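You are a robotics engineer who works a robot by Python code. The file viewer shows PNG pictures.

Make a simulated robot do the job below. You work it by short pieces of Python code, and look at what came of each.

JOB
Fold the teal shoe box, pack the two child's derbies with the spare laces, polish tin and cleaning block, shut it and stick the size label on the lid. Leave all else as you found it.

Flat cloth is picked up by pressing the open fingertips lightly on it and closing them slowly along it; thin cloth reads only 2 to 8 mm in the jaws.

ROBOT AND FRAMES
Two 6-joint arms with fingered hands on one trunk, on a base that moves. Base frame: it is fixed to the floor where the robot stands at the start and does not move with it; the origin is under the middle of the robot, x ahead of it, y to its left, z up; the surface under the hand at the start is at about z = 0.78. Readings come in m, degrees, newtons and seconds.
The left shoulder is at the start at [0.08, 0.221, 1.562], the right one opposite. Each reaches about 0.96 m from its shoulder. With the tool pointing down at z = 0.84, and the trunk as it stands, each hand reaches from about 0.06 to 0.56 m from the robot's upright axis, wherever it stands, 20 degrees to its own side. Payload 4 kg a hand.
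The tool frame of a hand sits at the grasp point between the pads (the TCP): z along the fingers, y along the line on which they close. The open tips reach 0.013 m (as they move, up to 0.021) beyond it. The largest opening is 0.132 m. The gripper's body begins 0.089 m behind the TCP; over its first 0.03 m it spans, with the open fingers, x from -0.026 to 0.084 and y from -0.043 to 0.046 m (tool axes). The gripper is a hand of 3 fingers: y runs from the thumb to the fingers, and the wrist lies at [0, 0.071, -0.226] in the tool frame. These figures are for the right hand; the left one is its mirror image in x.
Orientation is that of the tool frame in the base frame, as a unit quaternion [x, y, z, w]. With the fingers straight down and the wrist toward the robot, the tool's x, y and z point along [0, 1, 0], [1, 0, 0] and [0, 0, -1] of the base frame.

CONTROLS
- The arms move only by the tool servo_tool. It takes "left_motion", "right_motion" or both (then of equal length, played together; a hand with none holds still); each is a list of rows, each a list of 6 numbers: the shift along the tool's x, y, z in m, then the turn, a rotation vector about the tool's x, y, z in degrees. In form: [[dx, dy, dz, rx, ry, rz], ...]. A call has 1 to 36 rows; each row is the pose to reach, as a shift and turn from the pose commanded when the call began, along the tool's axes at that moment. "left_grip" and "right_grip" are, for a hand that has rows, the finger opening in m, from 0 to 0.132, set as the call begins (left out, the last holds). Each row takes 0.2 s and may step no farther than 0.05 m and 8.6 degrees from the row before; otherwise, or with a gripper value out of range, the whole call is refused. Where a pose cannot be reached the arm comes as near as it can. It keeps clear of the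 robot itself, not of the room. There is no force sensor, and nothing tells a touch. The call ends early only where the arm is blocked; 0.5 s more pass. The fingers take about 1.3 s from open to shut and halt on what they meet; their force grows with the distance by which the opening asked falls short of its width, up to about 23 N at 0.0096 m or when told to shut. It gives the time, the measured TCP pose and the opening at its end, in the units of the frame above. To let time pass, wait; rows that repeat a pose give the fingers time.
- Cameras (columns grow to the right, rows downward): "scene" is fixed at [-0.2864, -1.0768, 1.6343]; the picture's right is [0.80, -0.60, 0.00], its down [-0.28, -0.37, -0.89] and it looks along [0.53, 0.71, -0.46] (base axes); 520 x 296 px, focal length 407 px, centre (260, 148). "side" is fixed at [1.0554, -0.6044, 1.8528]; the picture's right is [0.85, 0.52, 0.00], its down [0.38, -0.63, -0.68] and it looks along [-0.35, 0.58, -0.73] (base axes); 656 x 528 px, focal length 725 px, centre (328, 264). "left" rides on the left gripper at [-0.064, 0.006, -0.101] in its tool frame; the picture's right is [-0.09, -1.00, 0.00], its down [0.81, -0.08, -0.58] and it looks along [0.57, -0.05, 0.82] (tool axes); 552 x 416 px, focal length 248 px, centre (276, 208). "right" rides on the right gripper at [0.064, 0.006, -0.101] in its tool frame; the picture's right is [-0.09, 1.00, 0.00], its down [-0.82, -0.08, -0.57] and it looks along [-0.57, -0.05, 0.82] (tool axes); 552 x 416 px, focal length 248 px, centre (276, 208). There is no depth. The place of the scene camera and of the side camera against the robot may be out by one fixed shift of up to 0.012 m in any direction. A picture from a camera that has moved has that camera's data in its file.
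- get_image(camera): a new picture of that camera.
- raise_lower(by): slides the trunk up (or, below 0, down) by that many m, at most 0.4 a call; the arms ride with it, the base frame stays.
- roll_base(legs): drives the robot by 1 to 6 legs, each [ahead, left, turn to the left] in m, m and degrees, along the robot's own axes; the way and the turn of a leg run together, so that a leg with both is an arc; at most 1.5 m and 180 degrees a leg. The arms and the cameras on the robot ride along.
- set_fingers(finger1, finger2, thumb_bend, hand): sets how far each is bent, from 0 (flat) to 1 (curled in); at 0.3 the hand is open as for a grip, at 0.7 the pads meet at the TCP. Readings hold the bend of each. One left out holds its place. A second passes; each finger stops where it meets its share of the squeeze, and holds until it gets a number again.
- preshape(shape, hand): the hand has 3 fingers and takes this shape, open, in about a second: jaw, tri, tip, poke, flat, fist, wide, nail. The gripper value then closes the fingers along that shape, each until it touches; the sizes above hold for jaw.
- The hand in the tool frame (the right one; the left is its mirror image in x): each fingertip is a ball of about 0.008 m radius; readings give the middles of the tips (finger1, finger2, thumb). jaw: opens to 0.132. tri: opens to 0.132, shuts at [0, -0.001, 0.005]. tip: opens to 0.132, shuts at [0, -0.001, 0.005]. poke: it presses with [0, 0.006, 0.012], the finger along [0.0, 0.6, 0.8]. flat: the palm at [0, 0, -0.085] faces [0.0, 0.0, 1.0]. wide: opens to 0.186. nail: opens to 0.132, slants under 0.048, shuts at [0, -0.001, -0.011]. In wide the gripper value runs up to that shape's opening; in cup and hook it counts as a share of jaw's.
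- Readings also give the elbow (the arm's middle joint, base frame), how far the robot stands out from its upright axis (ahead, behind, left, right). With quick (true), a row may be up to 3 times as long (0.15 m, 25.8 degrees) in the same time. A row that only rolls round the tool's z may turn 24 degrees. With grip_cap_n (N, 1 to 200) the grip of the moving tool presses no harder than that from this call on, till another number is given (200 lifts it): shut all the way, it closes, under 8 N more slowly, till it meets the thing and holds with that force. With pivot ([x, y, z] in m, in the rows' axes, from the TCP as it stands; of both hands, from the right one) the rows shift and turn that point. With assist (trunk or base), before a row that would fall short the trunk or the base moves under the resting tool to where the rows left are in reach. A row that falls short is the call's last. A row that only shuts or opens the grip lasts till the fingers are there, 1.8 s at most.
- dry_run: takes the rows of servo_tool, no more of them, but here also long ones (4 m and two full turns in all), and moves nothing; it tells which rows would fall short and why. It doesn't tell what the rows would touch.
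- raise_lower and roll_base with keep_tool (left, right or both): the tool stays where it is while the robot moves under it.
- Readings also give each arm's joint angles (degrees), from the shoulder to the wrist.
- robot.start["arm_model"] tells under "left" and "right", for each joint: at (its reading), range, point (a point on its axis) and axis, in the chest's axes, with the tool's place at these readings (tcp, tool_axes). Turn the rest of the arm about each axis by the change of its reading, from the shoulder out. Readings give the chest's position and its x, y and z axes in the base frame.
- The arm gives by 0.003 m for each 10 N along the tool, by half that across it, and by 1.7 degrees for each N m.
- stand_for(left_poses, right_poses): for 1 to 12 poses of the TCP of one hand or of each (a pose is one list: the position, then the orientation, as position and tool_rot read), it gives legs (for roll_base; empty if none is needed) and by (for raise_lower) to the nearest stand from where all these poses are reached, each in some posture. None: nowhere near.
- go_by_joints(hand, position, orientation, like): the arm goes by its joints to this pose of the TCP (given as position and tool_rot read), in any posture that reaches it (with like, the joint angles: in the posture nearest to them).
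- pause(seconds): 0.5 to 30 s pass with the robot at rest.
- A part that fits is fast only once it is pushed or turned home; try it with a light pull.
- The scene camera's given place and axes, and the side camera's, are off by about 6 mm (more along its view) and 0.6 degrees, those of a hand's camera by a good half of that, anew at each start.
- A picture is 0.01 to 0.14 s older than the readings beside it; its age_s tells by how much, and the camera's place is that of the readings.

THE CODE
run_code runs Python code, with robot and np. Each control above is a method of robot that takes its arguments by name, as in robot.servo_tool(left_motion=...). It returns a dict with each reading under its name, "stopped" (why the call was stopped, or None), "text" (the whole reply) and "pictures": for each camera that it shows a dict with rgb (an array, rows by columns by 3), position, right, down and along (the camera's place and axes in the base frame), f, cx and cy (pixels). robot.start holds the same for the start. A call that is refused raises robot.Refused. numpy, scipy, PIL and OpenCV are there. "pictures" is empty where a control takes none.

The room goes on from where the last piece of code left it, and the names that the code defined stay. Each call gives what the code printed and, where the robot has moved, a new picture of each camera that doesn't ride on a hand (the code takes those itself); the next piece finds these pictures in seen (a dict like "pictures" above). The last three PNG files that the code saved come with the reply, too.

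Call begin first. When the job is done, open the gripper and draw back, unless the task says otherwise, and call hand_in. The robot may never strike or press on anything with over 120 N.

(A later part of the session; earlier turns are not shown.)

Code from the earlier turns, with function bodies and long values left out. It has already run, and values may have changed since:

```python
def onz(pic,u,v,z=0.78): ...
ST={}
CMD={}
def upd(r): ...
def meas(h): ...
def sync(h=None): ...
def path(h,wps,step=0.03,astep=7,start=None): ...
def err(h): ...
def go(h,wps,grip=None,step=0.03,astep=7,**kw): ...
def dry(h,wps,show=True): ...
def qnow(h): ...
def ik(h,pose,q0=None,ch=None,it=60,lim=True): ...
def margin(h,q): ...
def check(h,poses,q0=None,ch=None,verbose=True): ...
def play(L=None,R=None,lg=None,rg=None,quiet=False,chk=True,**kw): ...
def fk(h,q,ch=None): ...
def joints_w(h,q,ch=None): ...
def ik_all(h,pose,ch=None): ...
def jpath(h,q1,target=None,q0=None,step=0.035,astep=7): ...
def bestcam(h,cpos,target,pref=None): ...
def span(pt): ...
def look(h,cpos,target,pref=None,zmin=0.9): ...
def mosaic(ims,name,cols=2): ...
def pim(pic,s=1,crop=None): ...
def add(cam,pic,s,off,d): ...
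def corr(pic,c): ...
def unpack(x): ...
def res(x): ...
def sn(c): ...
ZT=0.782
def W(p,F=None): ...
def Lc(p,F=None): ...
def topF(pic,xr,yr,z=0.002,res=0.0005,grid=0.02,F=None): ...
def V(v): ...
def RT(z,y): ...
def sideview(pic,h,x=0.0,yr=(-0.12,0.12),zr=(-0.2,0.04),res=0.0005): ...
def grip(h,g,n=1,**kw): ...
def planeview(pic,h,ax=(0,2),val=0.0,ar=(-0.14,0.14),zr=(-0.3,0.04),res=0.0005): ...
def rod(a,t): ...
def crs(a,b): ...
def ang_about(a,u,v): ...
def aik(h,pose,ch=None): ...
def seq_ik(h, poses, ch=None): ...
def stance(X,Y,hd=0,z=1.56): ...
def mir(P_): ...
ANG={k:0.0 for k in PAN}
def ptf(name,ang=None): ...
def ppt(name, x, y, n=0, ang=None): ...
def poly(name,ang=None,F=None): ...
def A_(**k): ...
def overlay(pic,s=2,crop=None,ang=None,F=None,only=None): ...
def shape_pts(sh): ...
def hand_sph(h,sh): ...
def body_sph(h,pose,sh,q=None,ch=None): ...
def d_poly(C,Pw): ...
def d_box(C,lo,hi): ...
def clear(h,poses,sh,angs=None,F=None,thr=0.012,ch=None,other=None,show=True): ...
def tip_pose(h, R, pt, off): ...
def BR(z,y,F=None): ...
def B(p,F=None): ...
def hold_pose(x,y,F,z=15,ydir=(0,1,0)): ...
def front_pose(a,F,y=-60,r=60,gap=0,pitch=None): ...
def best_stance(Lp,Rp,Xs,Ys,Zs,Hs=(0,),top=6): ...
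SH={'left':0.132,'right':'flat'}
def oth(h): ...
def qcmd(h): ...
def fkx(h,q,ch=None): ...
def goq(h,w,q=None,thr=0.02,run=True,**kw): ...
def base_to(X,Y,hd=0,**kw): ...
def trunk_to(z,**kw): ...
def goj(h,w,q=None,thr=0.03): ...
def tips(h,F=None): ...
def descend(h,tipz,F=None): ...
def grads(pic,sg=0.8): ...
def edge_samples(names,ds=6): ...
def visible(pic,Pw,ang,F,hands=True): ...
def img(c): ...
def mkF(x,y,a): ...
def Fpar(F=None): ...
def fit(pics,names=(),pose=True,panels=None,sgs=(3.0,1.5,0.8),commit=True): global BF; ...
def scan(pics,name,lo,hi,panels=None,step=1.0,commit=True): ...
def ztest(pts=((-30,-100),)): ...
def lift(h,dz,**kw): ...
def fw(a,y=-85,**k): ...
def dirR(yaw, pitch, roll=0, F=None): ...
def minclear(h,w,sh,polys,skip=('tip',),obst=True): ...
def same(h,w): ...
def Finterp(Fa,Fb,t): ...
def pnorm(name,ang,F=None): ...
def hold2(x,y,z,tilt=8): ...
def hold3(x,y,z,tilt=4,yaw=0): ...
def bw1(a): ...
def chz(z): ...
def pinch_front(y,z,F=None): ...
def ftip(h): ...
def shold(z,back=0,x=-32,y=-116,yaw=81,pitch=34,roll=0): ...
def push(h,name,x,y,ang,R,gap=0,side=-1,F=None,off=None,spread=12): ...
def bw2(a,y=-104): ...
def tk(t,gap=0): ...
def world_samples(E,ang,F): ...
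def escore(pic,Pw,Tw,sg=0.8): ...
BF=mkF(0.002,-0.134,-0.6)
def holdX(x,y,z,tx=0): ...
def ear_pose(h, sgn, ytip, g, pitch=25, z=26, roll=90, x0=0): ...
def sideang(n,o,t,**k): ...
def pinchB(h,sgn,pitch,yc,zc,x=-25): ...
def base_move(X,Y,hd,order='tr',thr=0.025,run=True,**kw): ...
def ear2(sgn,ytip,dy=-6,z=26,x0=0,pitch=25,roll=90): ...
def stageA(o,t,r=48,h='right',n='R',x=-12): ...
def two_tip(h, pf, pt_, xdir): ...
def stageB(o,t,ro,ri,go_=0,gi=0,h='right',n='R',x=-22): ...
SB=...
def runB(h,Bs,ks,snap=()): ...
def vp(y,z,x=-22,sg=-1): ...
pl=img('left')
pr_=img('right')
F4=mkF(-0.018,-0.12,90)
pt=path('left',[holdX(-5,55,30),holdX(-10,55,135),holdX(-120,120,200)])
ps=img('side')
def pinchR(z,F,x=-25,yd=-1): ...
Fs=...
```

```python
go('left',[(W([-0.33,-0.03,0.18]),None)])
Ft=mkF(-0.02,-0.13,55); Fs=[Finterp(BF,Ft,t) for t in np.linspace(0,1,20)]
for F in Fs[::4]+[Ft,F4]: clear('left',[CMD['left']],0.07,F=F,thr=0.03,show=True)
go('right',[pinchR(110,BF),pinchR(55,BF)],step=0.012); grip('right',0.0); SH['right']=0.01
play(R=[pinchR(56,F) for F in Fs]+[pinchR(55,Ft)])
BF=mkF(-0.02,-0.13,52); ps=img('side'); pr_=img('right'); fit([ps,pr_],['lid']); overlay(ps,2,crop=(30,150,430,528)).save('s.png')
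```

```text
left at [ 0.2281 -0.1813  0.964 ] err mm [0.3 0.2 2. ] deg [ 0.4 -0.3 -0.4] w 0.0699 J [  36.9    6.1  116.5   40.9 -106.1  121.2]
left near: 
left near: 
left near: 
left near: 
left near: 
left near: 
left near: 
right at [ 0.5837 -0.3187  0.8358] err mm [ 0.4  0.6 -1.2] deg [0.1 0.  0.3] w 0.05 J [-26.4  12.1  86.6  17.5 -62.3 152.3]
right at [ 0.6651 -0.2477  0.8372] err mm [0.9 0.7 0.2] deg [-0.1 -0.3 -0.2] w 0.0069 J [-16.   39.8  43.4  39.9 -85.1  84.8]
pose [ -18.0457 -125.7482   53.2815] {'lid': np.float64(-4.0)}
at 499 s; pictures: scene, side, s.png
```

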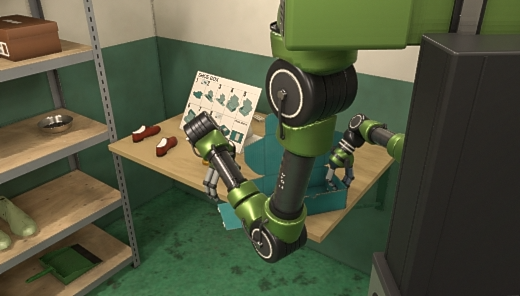

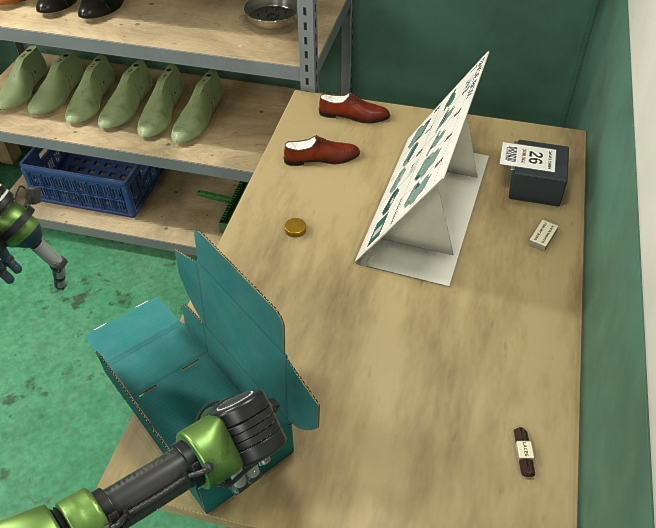

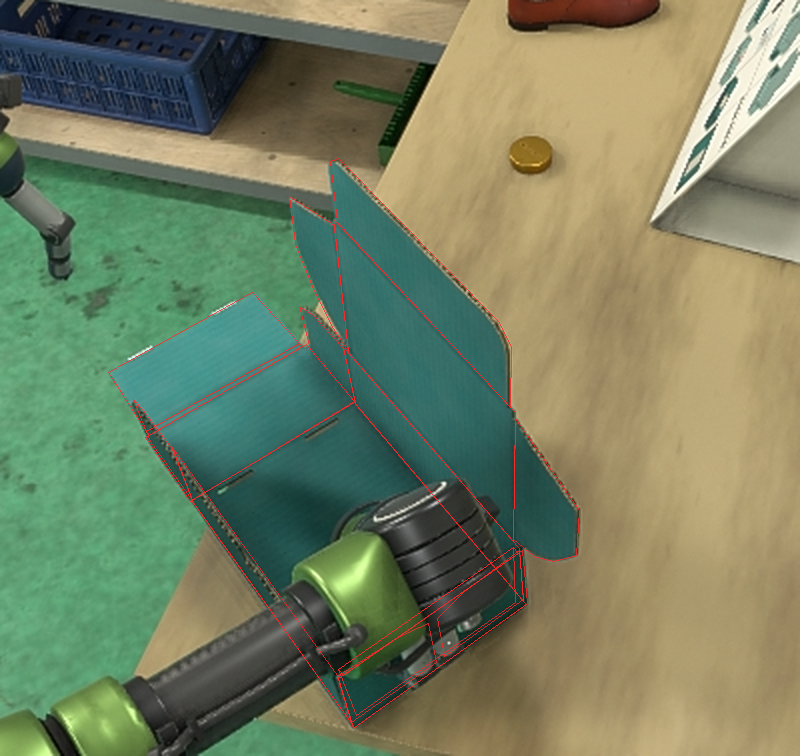

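```python
grip('right',0.05); SH['right']=0.05
go('right',[pinchR(125,BF)],step=0.015)
ps=img('side'); pr_=img('right'); fit([ps,pr_],['lid'],sgs=(1.5,0.8))
EARS=[(225,0.186),(192,0.186),(188,0.15),(183,0.105),(170,0.06),(158,0.042),(134,0.042),(110,0.042),(97,0.042)]
Ep=[ear_pose('left',1,y,g,roll=-90,x0=1) for y,g in EARS]
print(BF['R'].inv().apply(Ep[0][1].as_matrix().T).round(2))
SA=[(-12,0),(0,0),(5,4),(10,8),(17,14),(25,20),(35,27),(45,32),(58,32),(70,32),(80,32),(88,34)]+[(90,t) for t in range(40,111,7)]
Ap=[stageA(o,t,h='left',n='L',r=49) if False else None for o,t in SA]
def stageA(o,t,r=49,h='right',n='R',x=-12):
    sg=-1 if n=='R' else 1; tot=o+t; R=dirR(-90*sg,np.interp(tot,[0,40,110,180,205],[-14,-8,12,42,58]),0)
    return push(h,'in'+n,x,sg*(217+r),sideang(n,o,t),R,off=np.array([0,0.023,0.016]))
Ap=[stageA(o,t,h='left',n='L') for o,t in SA]
Bs=[stageB(*s,h='left',n='L') for s in SB]; Bp=[b[0] for b in Bs]+[vp(120,21,sg=1)]
Hp=[holdX(-8,-50,135),holdX(-3,-50,8)]
out=[]
for X in (-0.58,-0.64,-0.70):
  for Y in (-0.1,-0.17,-0.24):
    for z in (1.44,1.405,1.37):
      for hd in (5,15,25):
        ch=stance(X,Y,hd,z); ms=[seq_ik('right',Hp,ch)[0]]+[seq_ik('left',s,ch)[0] for s in (Ep,Ap,Bp)]
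        out.append((min(ms),*ms,X,Y,z,hd))
out.sort(reverse=True)
for o in out[:5]: print(np.round(o,2))
X,Y,z,hd=out[0][5:]; ch=stance(X,Y,hd,z)
print(seq_ik('right',Hp,ch)[1].round())
for s in (Ep,Ap,Bp): print(seq_ik('left',s,ch)[1][[0,len(s)//2,-1]].round())
clear('left',Ap,'flat',[sideang('L',max(o,0),t,efL=90,ebL=90) for o,t in SA],ch=ch,other=(Hp[1],0.07))
clear('left',Bp,0.05,A_(efL=90,ebL=90),ch=ch,other=(Hp[1],0.07)); clear('right',Hp,0.07,ch=ch)
```

```text
right at [ 0.6636 -0.2467  0.9058] err mm [ 0.7  0.4 -1.2] deg [ 0.3 -0.4  0.1] w 0.0504 J [-16.1  37.6  58.9  39.8 -94.3  94.3]
pose [ -17.288  -127.3305   53.3537] {'lid': np.float64(-2.8)}
[[ 0.    0.42 -0.91]
 [ 1.    0.    0.  ]
 [ 0.   -0.91 -0.42]]
[12.94 30.37 31.69 13.03 12.94 -0.7  -0.1   1.37 25.  ]
[11.31 29.36 23.23 11.31 21.   -0.7  -0.17  1.37 25.  ]
[10.7  31.74 32.02 12.36 10.7  -0.64 -0.1   1.4  25.  ]
[10.63 20.91 30.55 10.63 11.33 -0.7  -0.1   1.4   5.  ]
[ 9.36 34.08 31.02  9.36  9.83 -0.64 -0.1   1.4  15.  ]
[[ 19.  24.  89.  28. -85. 137.]
 [ 19.  22.  71.  31. -67. 127.]]
[[-18.   7.  72.  72. -83.   7.]
 [-22.  13.  65.  73. -79.   8.]
 [-27.  24.  48.  75. -73.   3.]]
[[ -18.    6.   38.  104.  -40. -130.]
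 [ -34.    9.   91.   15.  -72.  -28.]
 [ -41.   33.   64.   -2. -102.  -21.]]
[[-31.   5.  63. 149. -60.  33.]
 [-39.  18.  79.  33. -40. 144.]
 [-42.  30.  60.  16. -53. 155.]]
left near: inL-f1 -3@1, inL-f2 -3@1, inL-f1tip -1@1, inL-f2tip -1@1, inL-thtip 2@1, inL-th 8@22
left near: efL-f1tip -1@4, efL-f2tip -1@4, outL-f1tip 6@12, outL-f2tip 6@12, ebL-f1tip 7@4, base-thtip 7@12, table-f1tip 8@12, efL-f1 8@4, efL-f2 8@4, table-thtip 9@12
right near: base-f1tip -7@1, base-f2tip -7@1, base-thtip -6@1, table-f1tip -5@1, table-f2tip -5@1, table-thtip -4@1, base-f1 -0@1, base-f2 -0@1, table-f1 2@1, table-f2 2@1, base-th 3@1, table-th 5@1, front-f1 8@1, front-f2 8@1, inR-cam 11@1, outR-cam 12@1
at 502 s; pictures: scene, side
```

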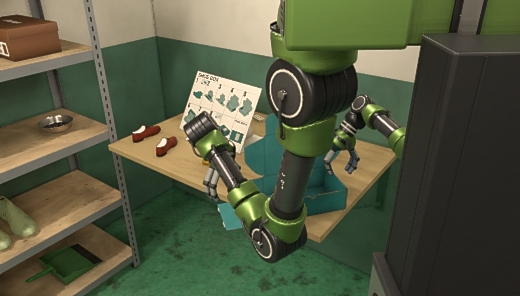

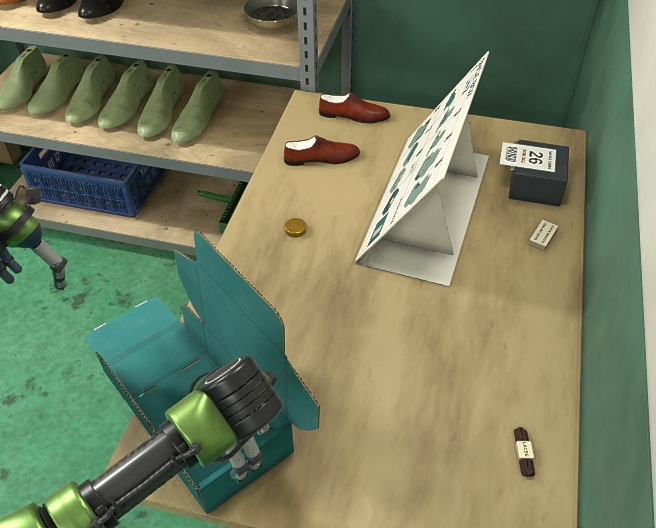

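```python
ch=stance(-0.665,-0.15,16,1.395); print([round(seq_ik(h,s,ch)[0],1) for h,s in (('right',Hp),('left',Ep),('left',Ap),('left',Bp))])
w=(W([-0.02,-0.47,0.19]),BR([0.2,0.2,-1],[-1,-0.6,0])); pt=path('right',[(CMD['right'][0]+V([0,-0.05,0.03]),None),w]); check('right',pt); clear('right',pt,0.05,thr=0.02); play(R=pt)
ok=base_move(-0.665,-0.15,16,'tr') or base_move(-0.665,-0.15,16,'rt')
print(Lc(meas('left')[0]),Lc(meas('right')[0]))
```

```text
[np.float64(30.3), np.float64(23.9), np.float64(8.9), np.float64(18.2)]
right bad [] qmin [ -15.  -14.   66.   40. -103.   97.] qmax [  2.  35. 133.  44. -80. 142.] end [  2. -14. 133.  40. -80. 142.]
right near: 
right at [ 0.652  -0.5097  0.9694] err mm [-1.1  1.6 -2.6] deg [ 0.  -0.2 -0.2] w 0.0504 J [  1.9 -14.1 133.7  40.5 -80.  141.3]
base [-0.6668 -0.1533  0.6235] [-0.0617, -0.3978, 33.6]
[-0.3531  0.3647  0.1818] [-0.2265 -0.1567  0.1879]
at 509 s; pictures: scene, side
```

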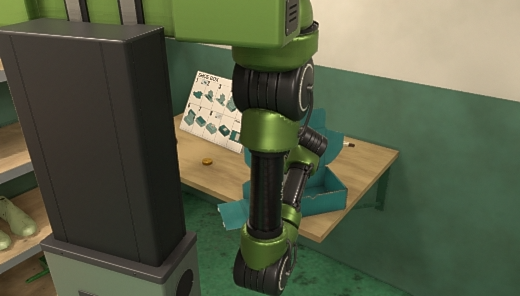

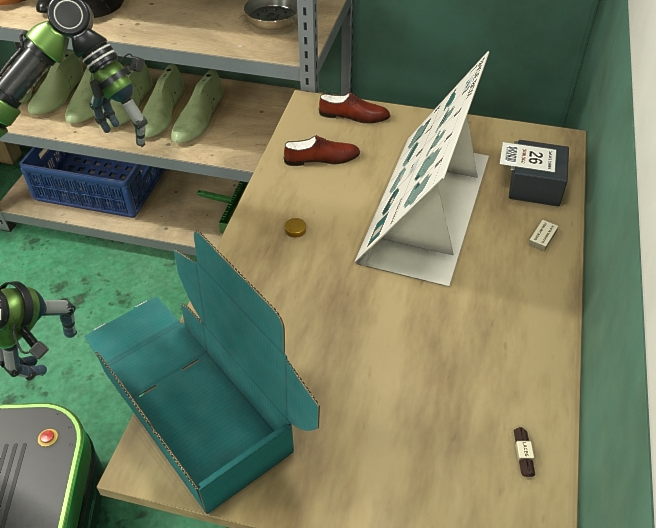

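```python
ps=img('side'); fit([ps],['lid','front','back'],sgs=(1.5,0.8))
grip('right',0.07); SH['right']=0.07
w=holdX(-30,-50,170); goq('right',w,same('right',w))
pt=path('right',[holdX(-6,-50,135),holdX(-3,-50,60),holdX(-2,-50,26)]); clear('right',pt,0.07,thr=0.010); play(R=pt); sync('right')
descend('right',5.0)
upd(robot.preshape(shape='wide',hand='left')); SH['left']=0.186
w=ear_pose('left',1,260,0.186,z=60,roll=-90); pt=goq('left',w,same('left',w),run=False)
```

```text
pose [ -17.27   -127.4874   53.3609] {'lid': np.float64(-2.4), 'front': np.float64(90.4), 'back': np.float64(89.0)}
right at [ 0.5905 -0.2289  0.9526] err mm [-1.9 -0.8  0.6] deg [0.  0.1 0.1] w 0.0685 J [  4.7  21.5  93.2  25.6 -83.2 142.6]
right near: front-f1 8@5, front-f2 8@5
right at [ 0.6024 -0.2009  0.8093] err mm [0.6 0.8 1.3] deg [0.  0.  0.1] w 0.0686 J [  2.6  23.   66.7  28.5 -59.9 132.5]
right at [ 0.6019 -0.2006  0.796 ] err mm [-0.5  0.3  4.4] deg [-0.4 -0.2 -0.2] w 0.0687 J [  2.3  23.5  63.8  28.5 -57.8 131.7]
[[-44.5 -61.9   9.1]
 [-43.1 -38.3   8.9]
 [ 43.3 -49.3  10.6]]
left near: 
[  36.    7.  115.   40. -106.  121.] [  5.  -5.  85.  69. -97.   4.] 19
at 517 s; pictures: scene, side
```

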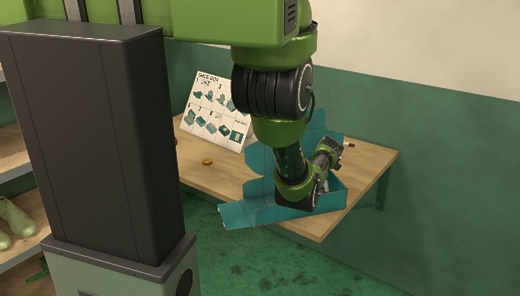

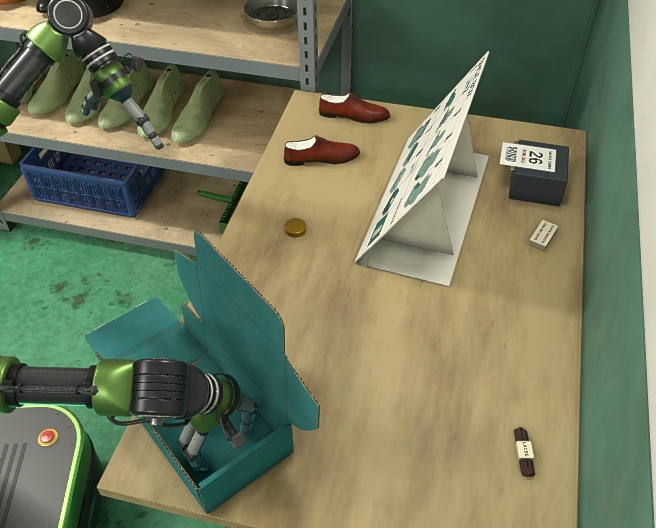

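```python
goq('left',w,same('left',w))
fit([img('side')],['lid'],sgs=(1.5,0.8))
Ep=[ear_pose('left',1,y,g,roll=-90,x0=0) for y,g in EARS]
go('left',[Ep[0]],step=0.015); sync('left'); print(tips('left').round())
ims=[overlay(img('left'),1.3)]
for k in (1,2,3,4,5,6):
    go('left',[Ep[k]],grip=EARS[k][1],step=0.005,quiet=True); SH['left']=EARS[k][1]; upd(robot.pause(seconds=0.5)); print(ST['left_width'],tips('left').round().tolist())
    if k in (1,3,6): ims.append(pim(img('left'),1.3))
mosaic(ims,'l.png',2)
```

```text
left at [ 0.3136 -0.0973  0.8405] err mm [-2.8  0.7  1.5] deg [-0.2  0.1 -0. ] w 0.1838 J [  5.   -5.6  86.2  69.4 -97.1   4.3]
pose [ -17.3689 -126.9      53.3654] {'lid': np.float64(-2.3)}
left at [ 0.3474 -0.1082  0.8042] err mm [-1.7  1.  -0.8] deg [-0.2  0.1 -0. ] w 0.1838 J [  0.3  -0.7  74.8  70.1 -90.6  -0.2]
[[ 102.  226.   38.]
 [ 104.  237.   16.]
 [-102.  233.   28.]]
0.1846 [[103.0, 193.0, 41.0], [103.0, 203.0, 20.0], [-102.0, 198.0, 30.0]]
0.1634 [[86.0, 186.0, 40.0], [84.0, 195.0, 16.0], [-87.0, 192.0, 28.0]]
0.1619 [[84.0, 184.0, 41.0], [83.0, 192.0, 19.0], [-87.0, 189.0, 29.0]]
0.1555 [[84.0, 169.0, 39.0], [82.0, 179.0, 17.0], [-84.0, 176.0, 29.0]]
0.1257 [[71.0, 151.0, 37.0], [67.0, 161.0, 15.0], [-69.0, 157.0, 25.0]]
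0.1102 [[57.0, 128.0, 35.0], [55.0, 138.0, 13.0], [-58.0, 133.0, 23.0]]
at 535 s; pictures: scene, side, l.png
```

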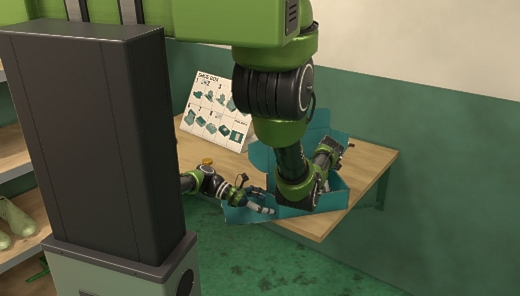

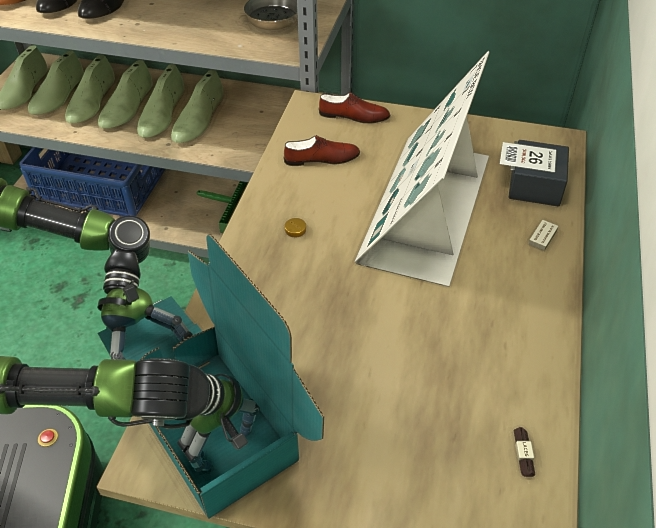

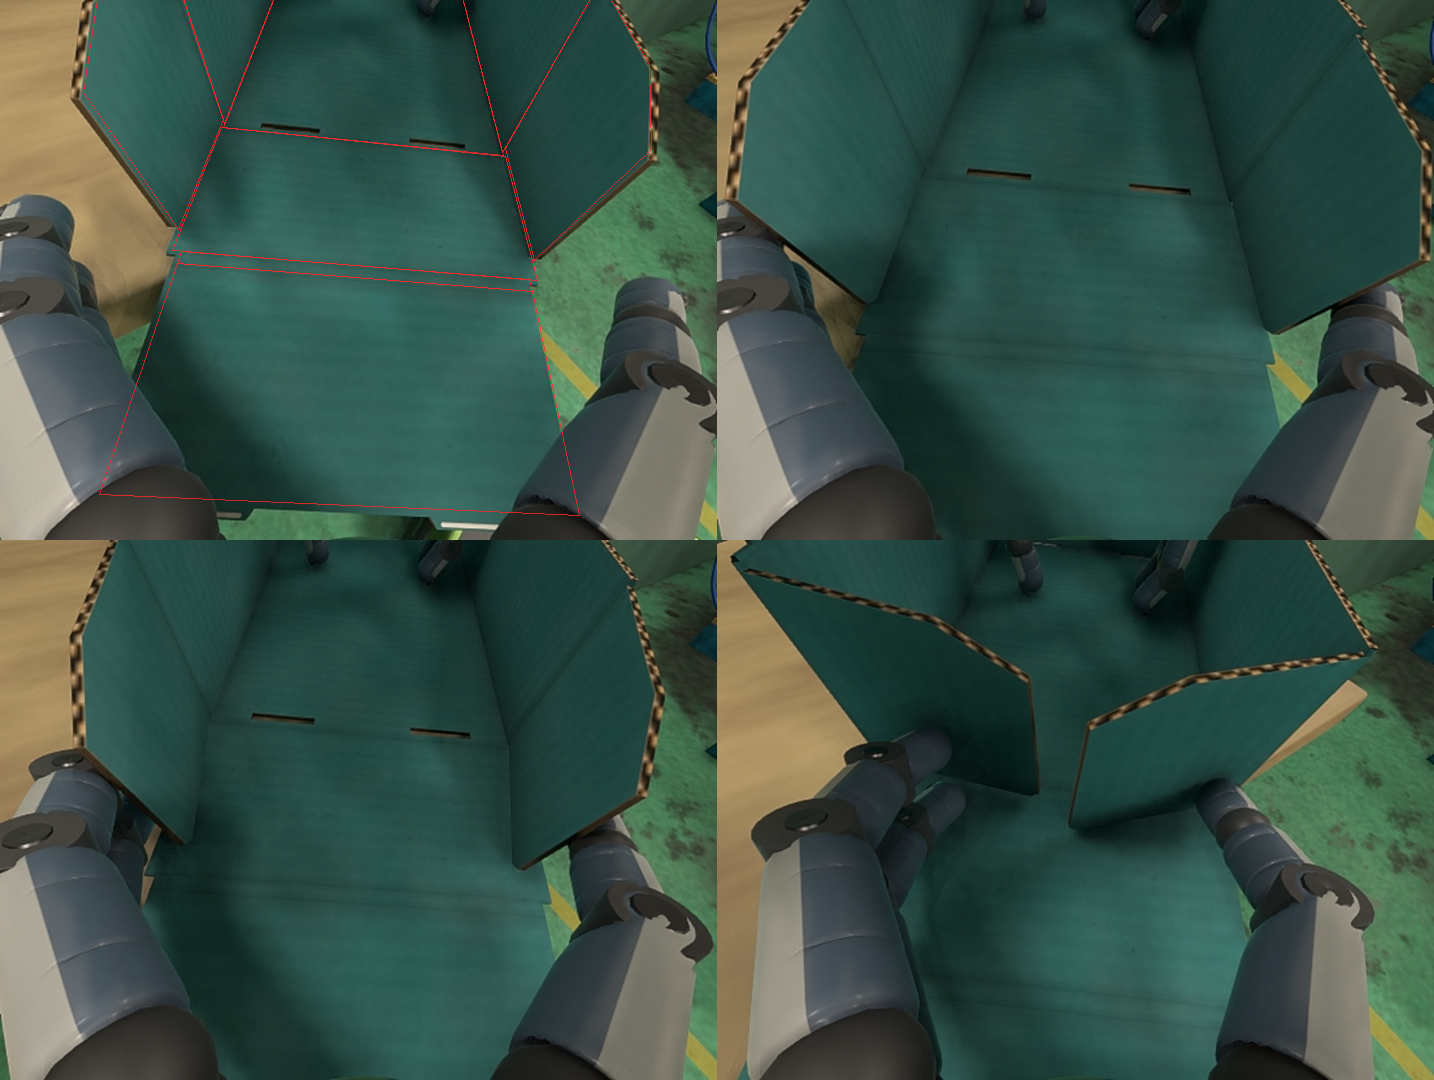

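```python
go('left',[ear_pose('left',1,215,0.042,roll=-90,z=30)],step=0.008); upd(robot.pause(seconds=0.5)); print(ST['left_width'],ST['left_bend'])
pl=img('left'); ps=img('side'); pr_=img('right')
BF=dict(o=B([0,-8,0]),R=BF['R']); ANG.update(efL=25,ebL=25)
fit([ps,pl],['lid'],panels=['base','front','back','lid','tuck','wL','wR','outL','inL','outR']); scan([pl,pr_,ps],'efL',0,90); scan([pl,pr_,ps],'ebL',0,90)
mosaic([overlay(pl,1.3),overlay(ps,2,crop=(30,220,390,528))],'l.png'); print(tips('right').round(1))
```

```text
left at [ 0.3494 -0.1086  0.8149] err mm [0.7 0.4 1. ] deg [ 0.2 -0.  -0.1] w 0.0436 J [  0.   -1.3  77.2  70.1 -90.7   1.3]
0.0436 [0.57, 0.58, 0.56]
pose [  -4.1159 -130.0892   49.7684] {'lid': np.float64(-2.3)}
efL [(45.0, 2.23), (0.0, 1.46), (6.0, 1.38), (34.0, 1.35)]
ebL [(49.0, 2.64), (0.0, 1.92), (89.0, 1.6), (29.0, 1.59)]
[[-44.7 -53.9  11.4]
 [-44.  -29.8  10.4]
 [ 38.4 -37.2  12.2]]
at 539 s; pictures: scene, side, l.png
```

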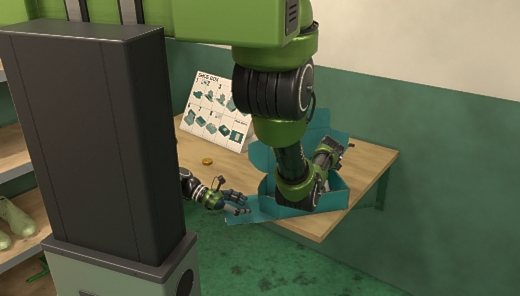

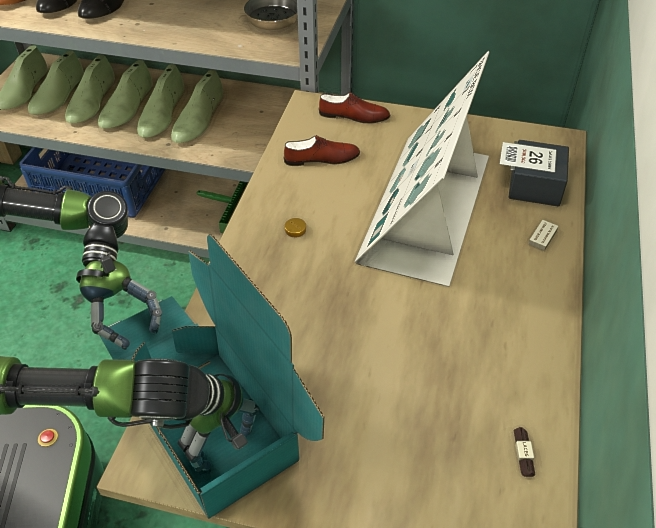

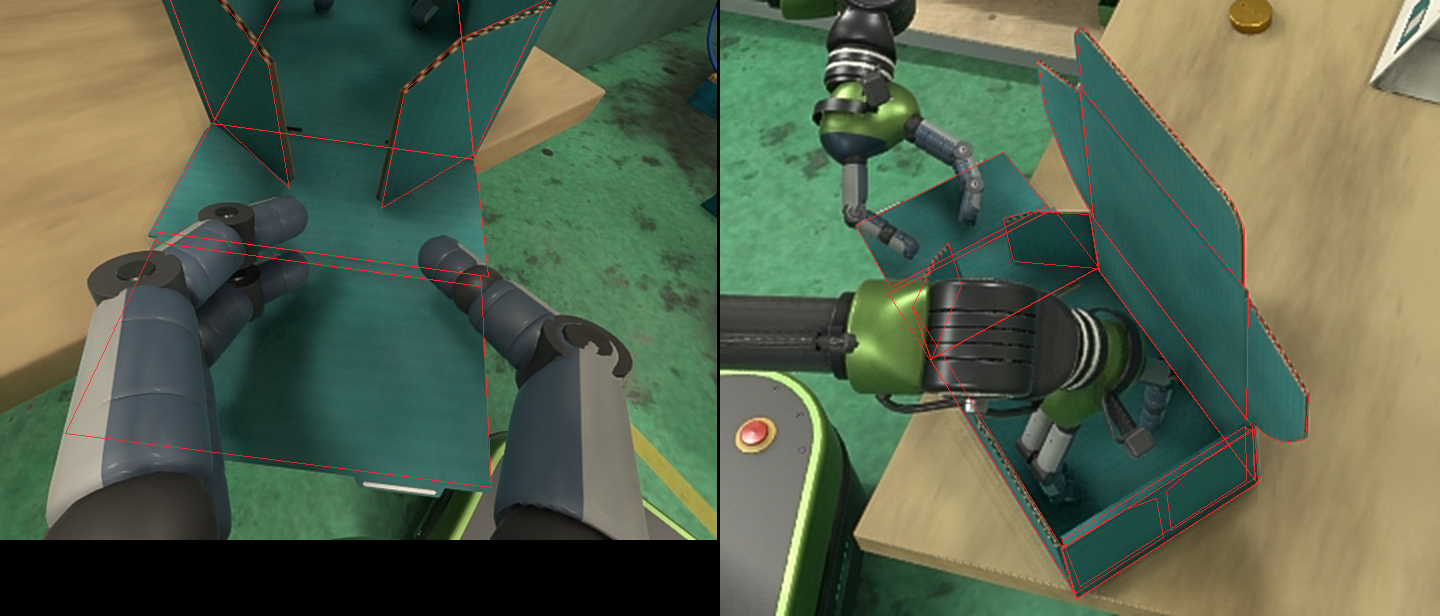

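```python
go('right',[(CMD['right'][0]-[0,0,0.0015],None)])
grip('left',0.054); SH['left']=0.054; print(ST['left_width'])
def earL(y,z=26,dy=6): return ear2(1,y,dy=dy,z=z,roll=-90)
go('left',[earL(195)],step=0.008,quiet=True); print(tips('left').round().tolist())
go('left',[earL(135)],step=0.004,quiet=True); print(ST['left_width'],tips('left').round().tolist()); ims=[pim(img('left'),1.3)]
go('left',[earL(99)],step=0.004,quiet=True); print(ST['left_width'],tips('left').round().tolist())
pl=img('left'); ps=img('side'); ANG.update(efL=125,ebL=125); fit([pl,ps],['efL','ebL']); ims.append(overlay(pl,1.3))
go('left',[earL(150),earL(205,z=35)],step=0.008)
pl=img('left'); ps=img('side'); pr_=img('right'); scan([pl,pr_,ps],'efL',60,120); scan([pl,pr_,ps],'ebL',60,120); fit([pl,ps],['efL','ebL'],sgs=(1.5,0.8))
mosaic(ims+[overlay(pl,1.3),overlay(ps,2,crop=(30,250,390,520))],'l.png')
```

```text
right at [ 0.604  -0.2003  0.798 ] err mm [1.6 0.6 7.9] deg [-0.1 -0.1 -0.1] w 0.0656 J [  2.4  23.6  63.6  28.6 -57.6 131.4]
0.0542
[[36.0, 193.0, 37.0], [34.0, 203.0, 16.0], [-35.0, 193.0, 27.0]]
0.0531 [[36.0, 132.0, 37.0], [35.0, 143.0, 16.0], [-35.0, 133.0, 28.0]]
0.0529 [[35.0, 95.0, 38.0], [36.0, 105.0, 17.0], [-34.0, 94.0, 28.0]]
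pose [  -3.9071 -130.2225   49.8525] {'efL': np.float64(135.8), 'ebL': np.float64(133.7)}
left at [ 0.378  -0.0994  0.8205] err mm [1.5 0.7 1.6] deg [ 0.3 -0.   0.2] w 0.0541 J [ -1.7   1.5  75.   71.2 -86.9   3.3]
efL [(84.0, 1.89), (61.0, 1.02), (117.0, 0.79)]
ebL [(84.0, 2.39), (102.0, 1.92), (73.0, 1.81)]
pose [  -4.2233 -129.8635   49.8516] {'efL': np.float64(87.5), 'ebL': np.float64(85.3)}
at 551 s; pictures: scene, side, l.png
```

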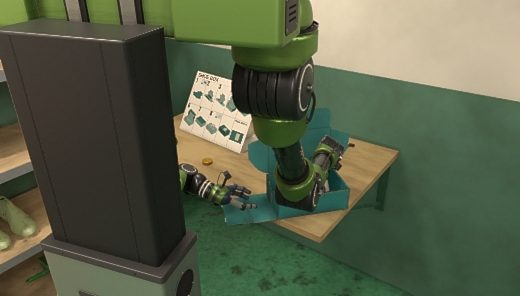

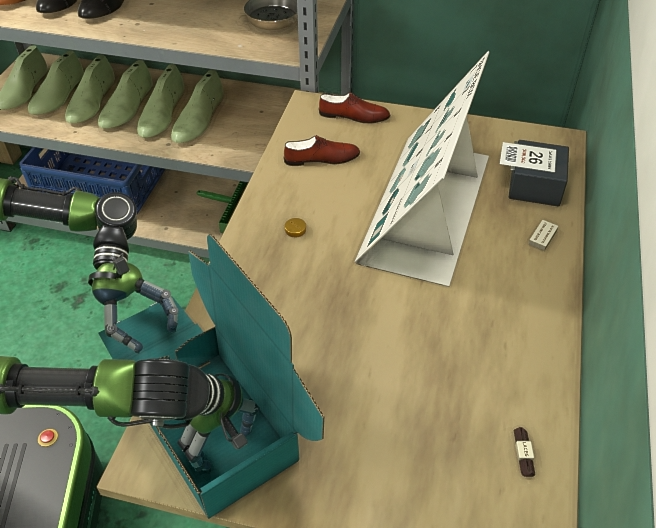

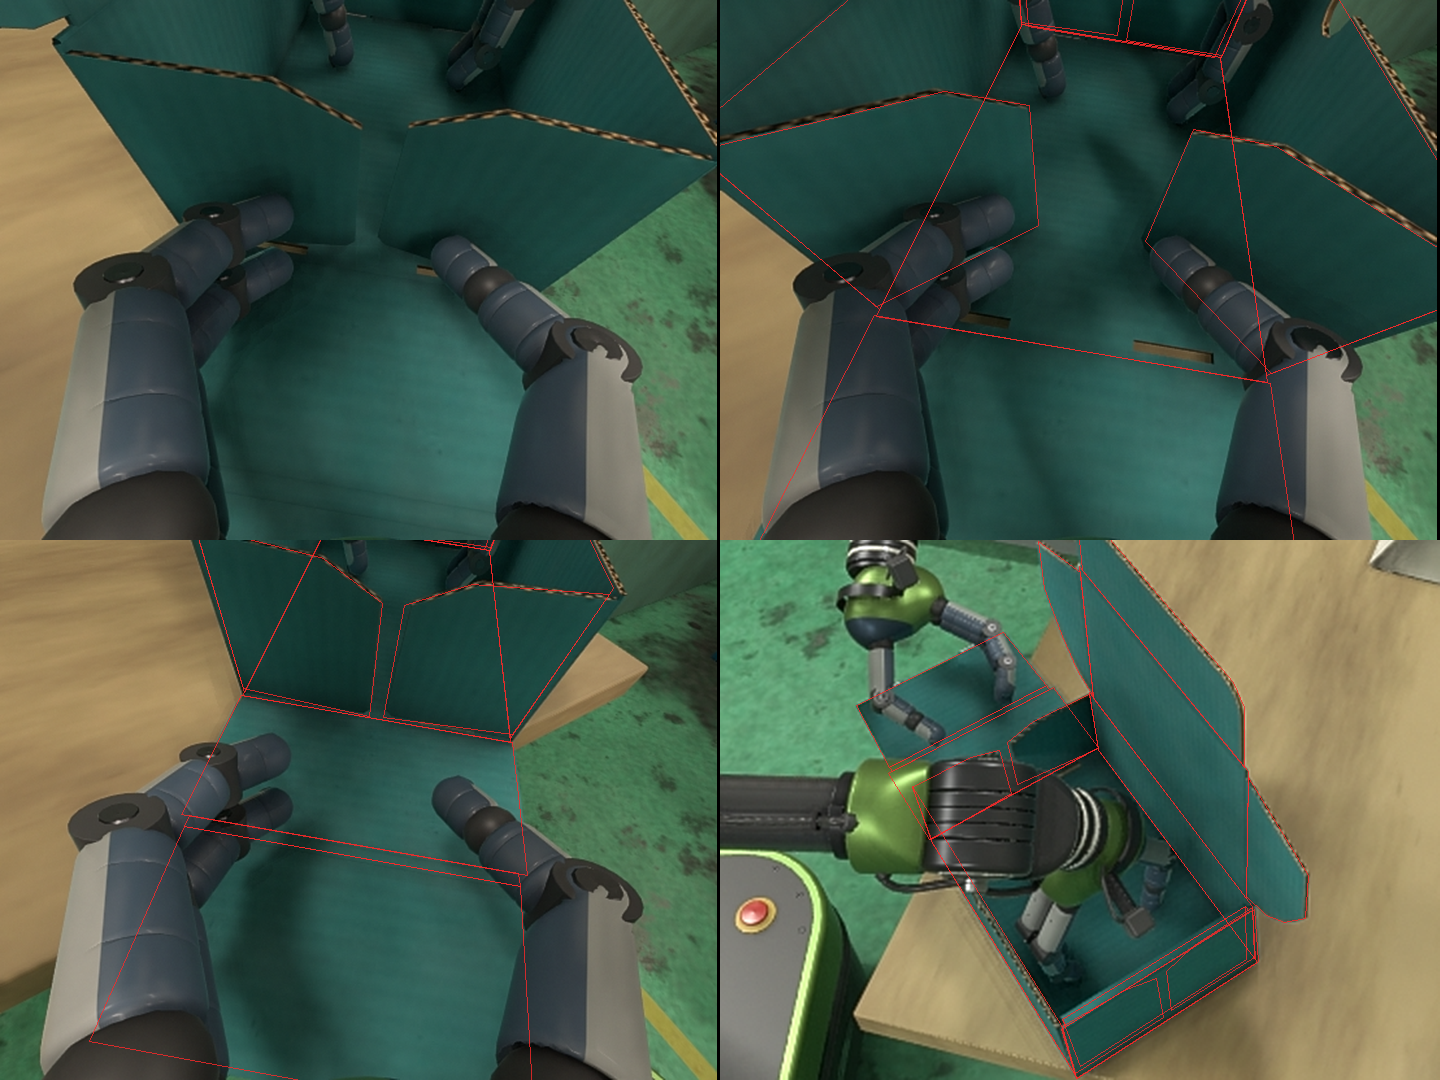

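```python
go('right',[(CMD['right'][0]+[0,0,0.0015],None)])
go('left',[earL(275,z=70)],step=0.015,quiet=True)
upd(robot.preshape(shape='flat',hand='left')); SH['left']='flat'; print(ST['left_fingertips'])
def stageA(o,t,r=49,h='left',n='L',x=-12):
    sg=-1 if n=='R' else 1; tot=o+t; R=dirR(-90*sg,np.interp(tot,[0,40,110,180,205],[-10,-6,12,42,56]),0)
    return push(h,'in'+n,x,sg*(217+r),sideang(n,o,t),R)
SA=[(-10,0),(0,0),(5,4),(10,8),(17,14),(25,20),(35,27),(45,32),(58,32),(70,32),(80,32),(88,34)]+[(90,t) for t in range(40,111,7)]
Ap=[stageA(*s) for s in SA]; pre=(Ap[0][0]+BF['R'].apply([0,0.065,-0.005]),Ap[0][1]); pre2=(pre[0]+V([0,0,0.12]),dirR(-90,5,-20))
pt=path('left',[pre2,pre,Ap[0]]); ok,_=check('left',pt+Ap); c=clear('left',pt,'flat',A_(outL=-3),other=(meas('right'),0.07),thr=0.015); r=dry('left',pt[::3]+Ap)
clear('left',Ap,'flat',[sideang('L',max(o,0),t) for o,t in SA],other=(meas('right'),0.07))
```

```text
right at [ 0.605  -0.1997  0.7965] err mm [2.6 1.2 4.9] deg [-0.1 -0.1 -0.1] w 0.0656 J [  2.4  23.6  63.7  28.6 -57.7 131.5]
[[-0.0127, 0.0237, 0.0163], [0.0123, 0.0236, 0.0158], [0.0006, 0.0221, 0.0017]]
left bad [] qmin [ -28.  -12.   33.   -1. -101. -133.] qmax [ 20.  21.  97.  88. -51.  -1.] end [ -28.   21.   77.   -1. -101.  -29.]
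left near: inL-f1 11@17, inL-f2 11@17
every row is in reach
left fingertips at the last pose, as now bent (base frame): [[0.492, -0.174, 0.862], [0.501, -0.152, 0.862], [0.487, -0.159, 0.872]]
left near: inL-f1 -5@1, inL-f2 -5@1, inL-f1tip -1@1, inL-f2tip -1@1, inL-thtip 2@1, inL-th 6@22
at 554 s; pictures: scene, side
```

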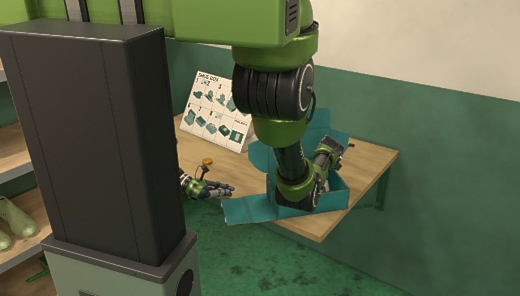

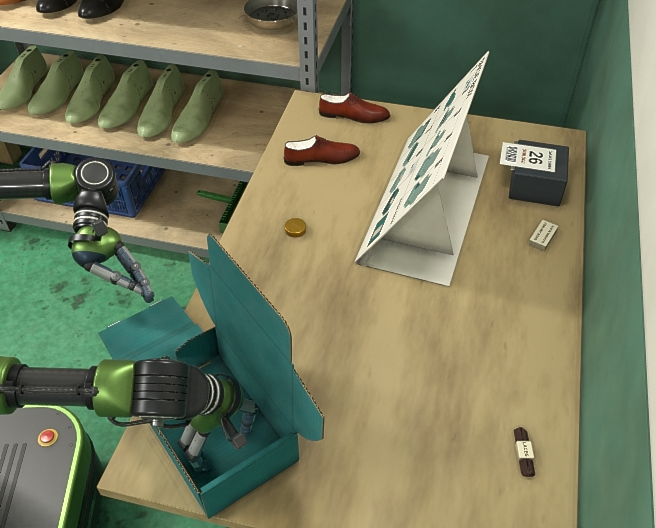

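```python
play(L=pt); sync('left'); print(tips('left').round())
play(L=path('left',Ap[1:12],step=0.012)); print('R',err('right'))
ANG.update(sideang('L',88,34)); ps=img('side'); pl=img('left'); a=[overlay(pl,1.3),overlay(ps,2,crop=(30,250,390,520))]
play(L=path('left',Ap[12:],step=0.01)); print('R',err('right'))
ANG.update(sideang('L',*SA[-1])); ps=img('side'); pl=img('left'); a+=[overlay(pl,1.3),overlay(img('right'),1.3)]
mosaic(a,'l.png')
```

```text
left at [ 0.3137 -0.0857  0.7233] err mm [ 1.9 -0.9 -0.8] deg [ 0.3 -0.4  0.2] w 0.0 J [   6.2    6.7   33.8   88.7  -50.3 -132.1]
[[-25. 260. -33.]
 [ -0. 260. -31.]
 [-12. 274. -38.]]
left at [ 0.4416 -0.1389  0.9006] err mm [0.3 1.1 0.4] deg [-0.1  0.   0. ] w 0.0 J [-17.5   1.2  95.6  21.2 -71.3 -41.3]
R (array([0.0003, 0.0006, 0.0057]), array([-0.1324, -0.0936, -0.1324]))
left at [ 0.4695 -0.152   0.86  ] err mm [-0.1  0.1  0.2] deg [-0.3  0.1 -0.1] w 0.0 J [ -28.    21.    77.7   -1.4 -101.7  -29. ]
R (array([0.0002, 0.0005, 0.0056]), array([-0.113 ,  0.0194, -0.1324]))
at 566 s; pictures: scene, side, l.png
```

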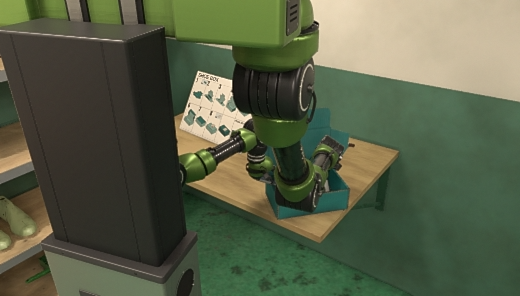

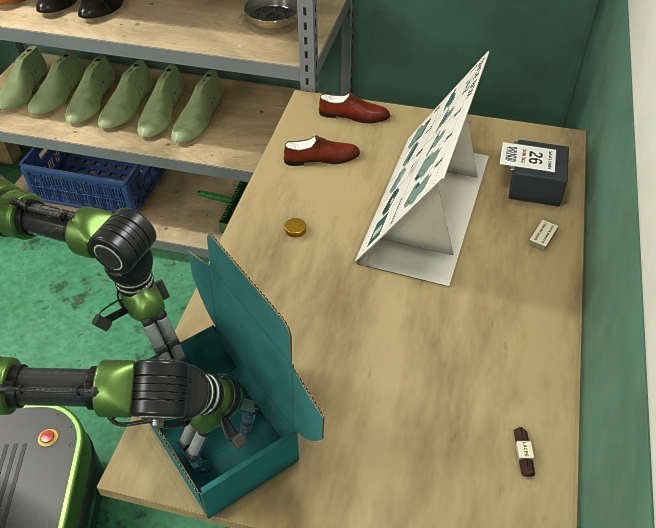

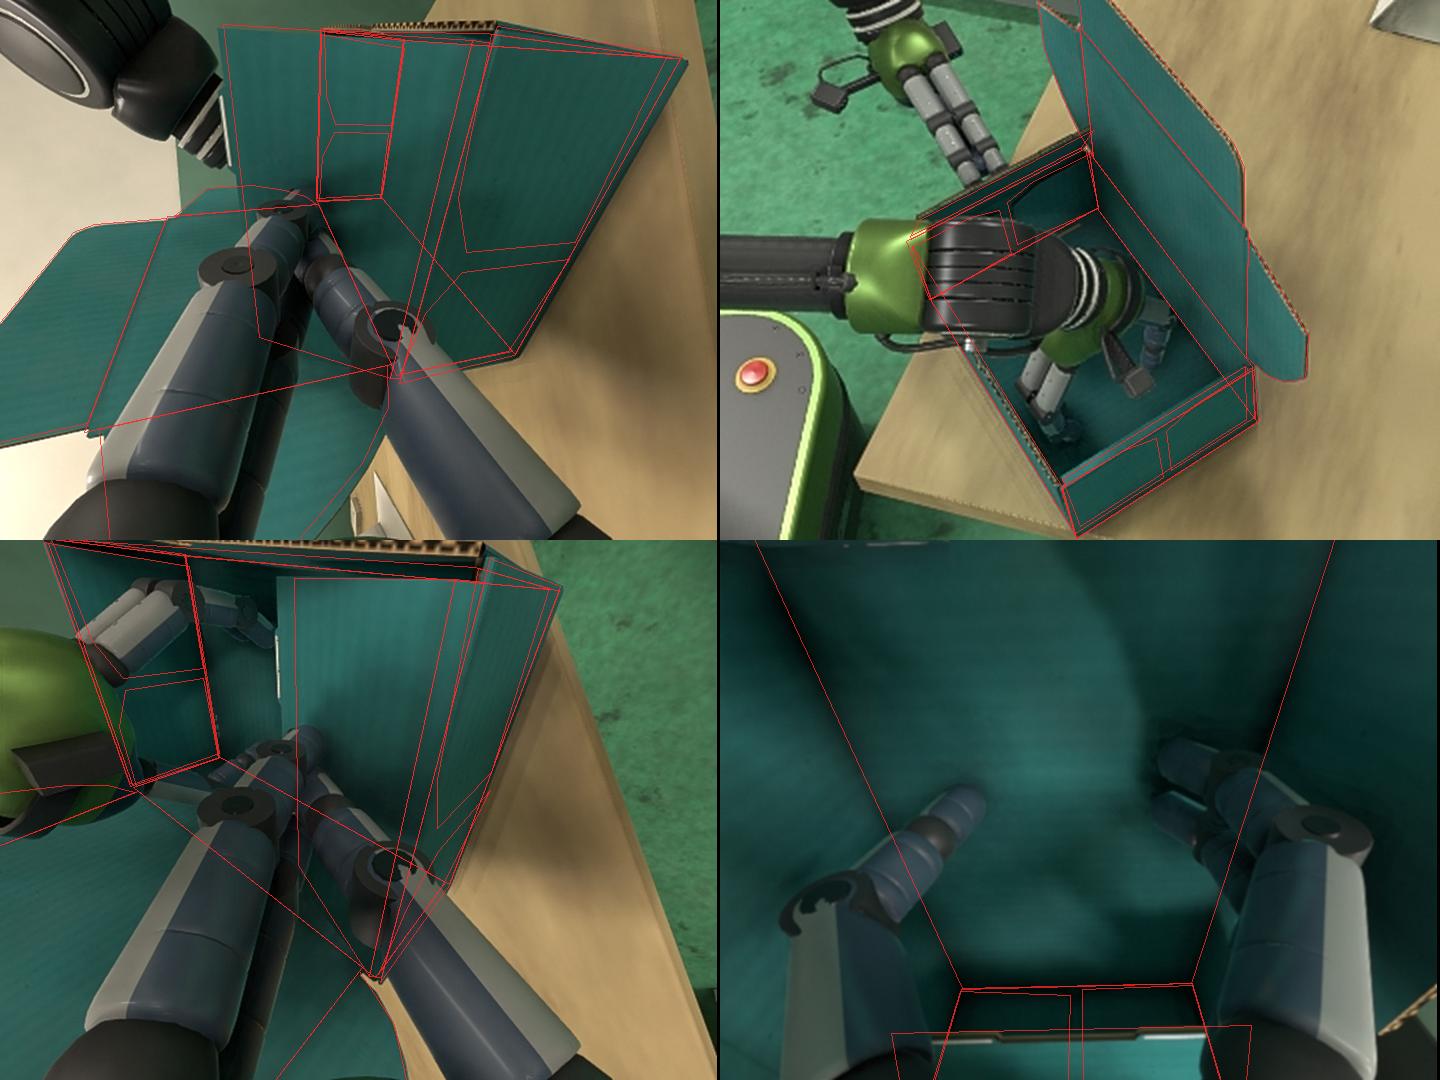

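```python
play(L=path('left',[stageA(90,t) for t in (100,85,70,55,40)]+[stageA(75,35),stageA(60,30),stageA(45,25)],step=0.012))
go('left',[(CMD['left'][0]+BF['R'].apply([0,0.04,0.02]),None)])
ps=img('side'); pl=img('left'); ANG.update(outL=63,spL=20,inL=42); fit([ps,pl],['outL','spL','inL'],pose=False,panels=['outL','inL'])
a=[overlay(pl,1.3),overlay(ps,2,crop=(30,250,390,520))]; mosaic(a,'l.png')
o0,t0=ANG['outL'],ANG['spL']+ANG['inL']
SB=[(o0,t0,55,48,12,14),(o0,t0,55,48,0,5),(76,62,58,48,0,4),(88,66,58,48,0,1),(90,80,56,46,0,0),(90,95,54,46,0,0),(90,110,52,46,0,0),(90,122,50,47,0,0),(90,135,47,48,0,0),(90,147,42,50,0,0)]
Bs=[stageB(*s,h='left',n='L') for s in SB]
go('left',[(CMD['left'][0]+BF['R'].apply([0,0.02,0.04]),None)],quiet=True)
upd(robot.preshape(shape='jaw',hand='left')); grip('left',Bs[0][1]); SH['left']=Bs[0][1]
w=(Bs[0][0][0]+BF['R'].apply([0,0.06,0.03]),Bs[0][0][1])
pt=goq('left',w,same('left',w),run=False); check('left',pt+path('left',[b[0] for b in Bs]+[vp(114,21,sg=1)],start=w))
```

```text
left at [ 0.3498 -0.0993  0.8659] err mm [-0.7  2.4 -0.1] deg [ 0.2  0.4 -0.1] w 0.0 J [ -2.2 -10.5  92.6  45.1 -58.6 -70.8]
left at [ 0.3123 -0.0846  0.8869] err mm [-1.5  1.4  0.9] deg [ 0.1  0.3 -0.1] w 0.0 J [  4.4 -14.5  99.4  45.7 -65.4 -73.6]
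pose [  -4.2233 -129.8635   49.8516] {'outL': np.float64(61.9), 'spL': np.float64(-44.2), 'inL': np.float64(99.1)}
left near: 
[  8. -16. 107.  45. -72. -72.] [ -2.  -5.  69. 138. -81.  48.] 30
left bad [] qmin [-29. -16.  48.  22. -84. -68.] qmax [  8.  20. 106. 146. -38. 145.] end [-29.  20.  69.  22. -55. 145.]
at 575 s; pictures: scene, side, l.png
```

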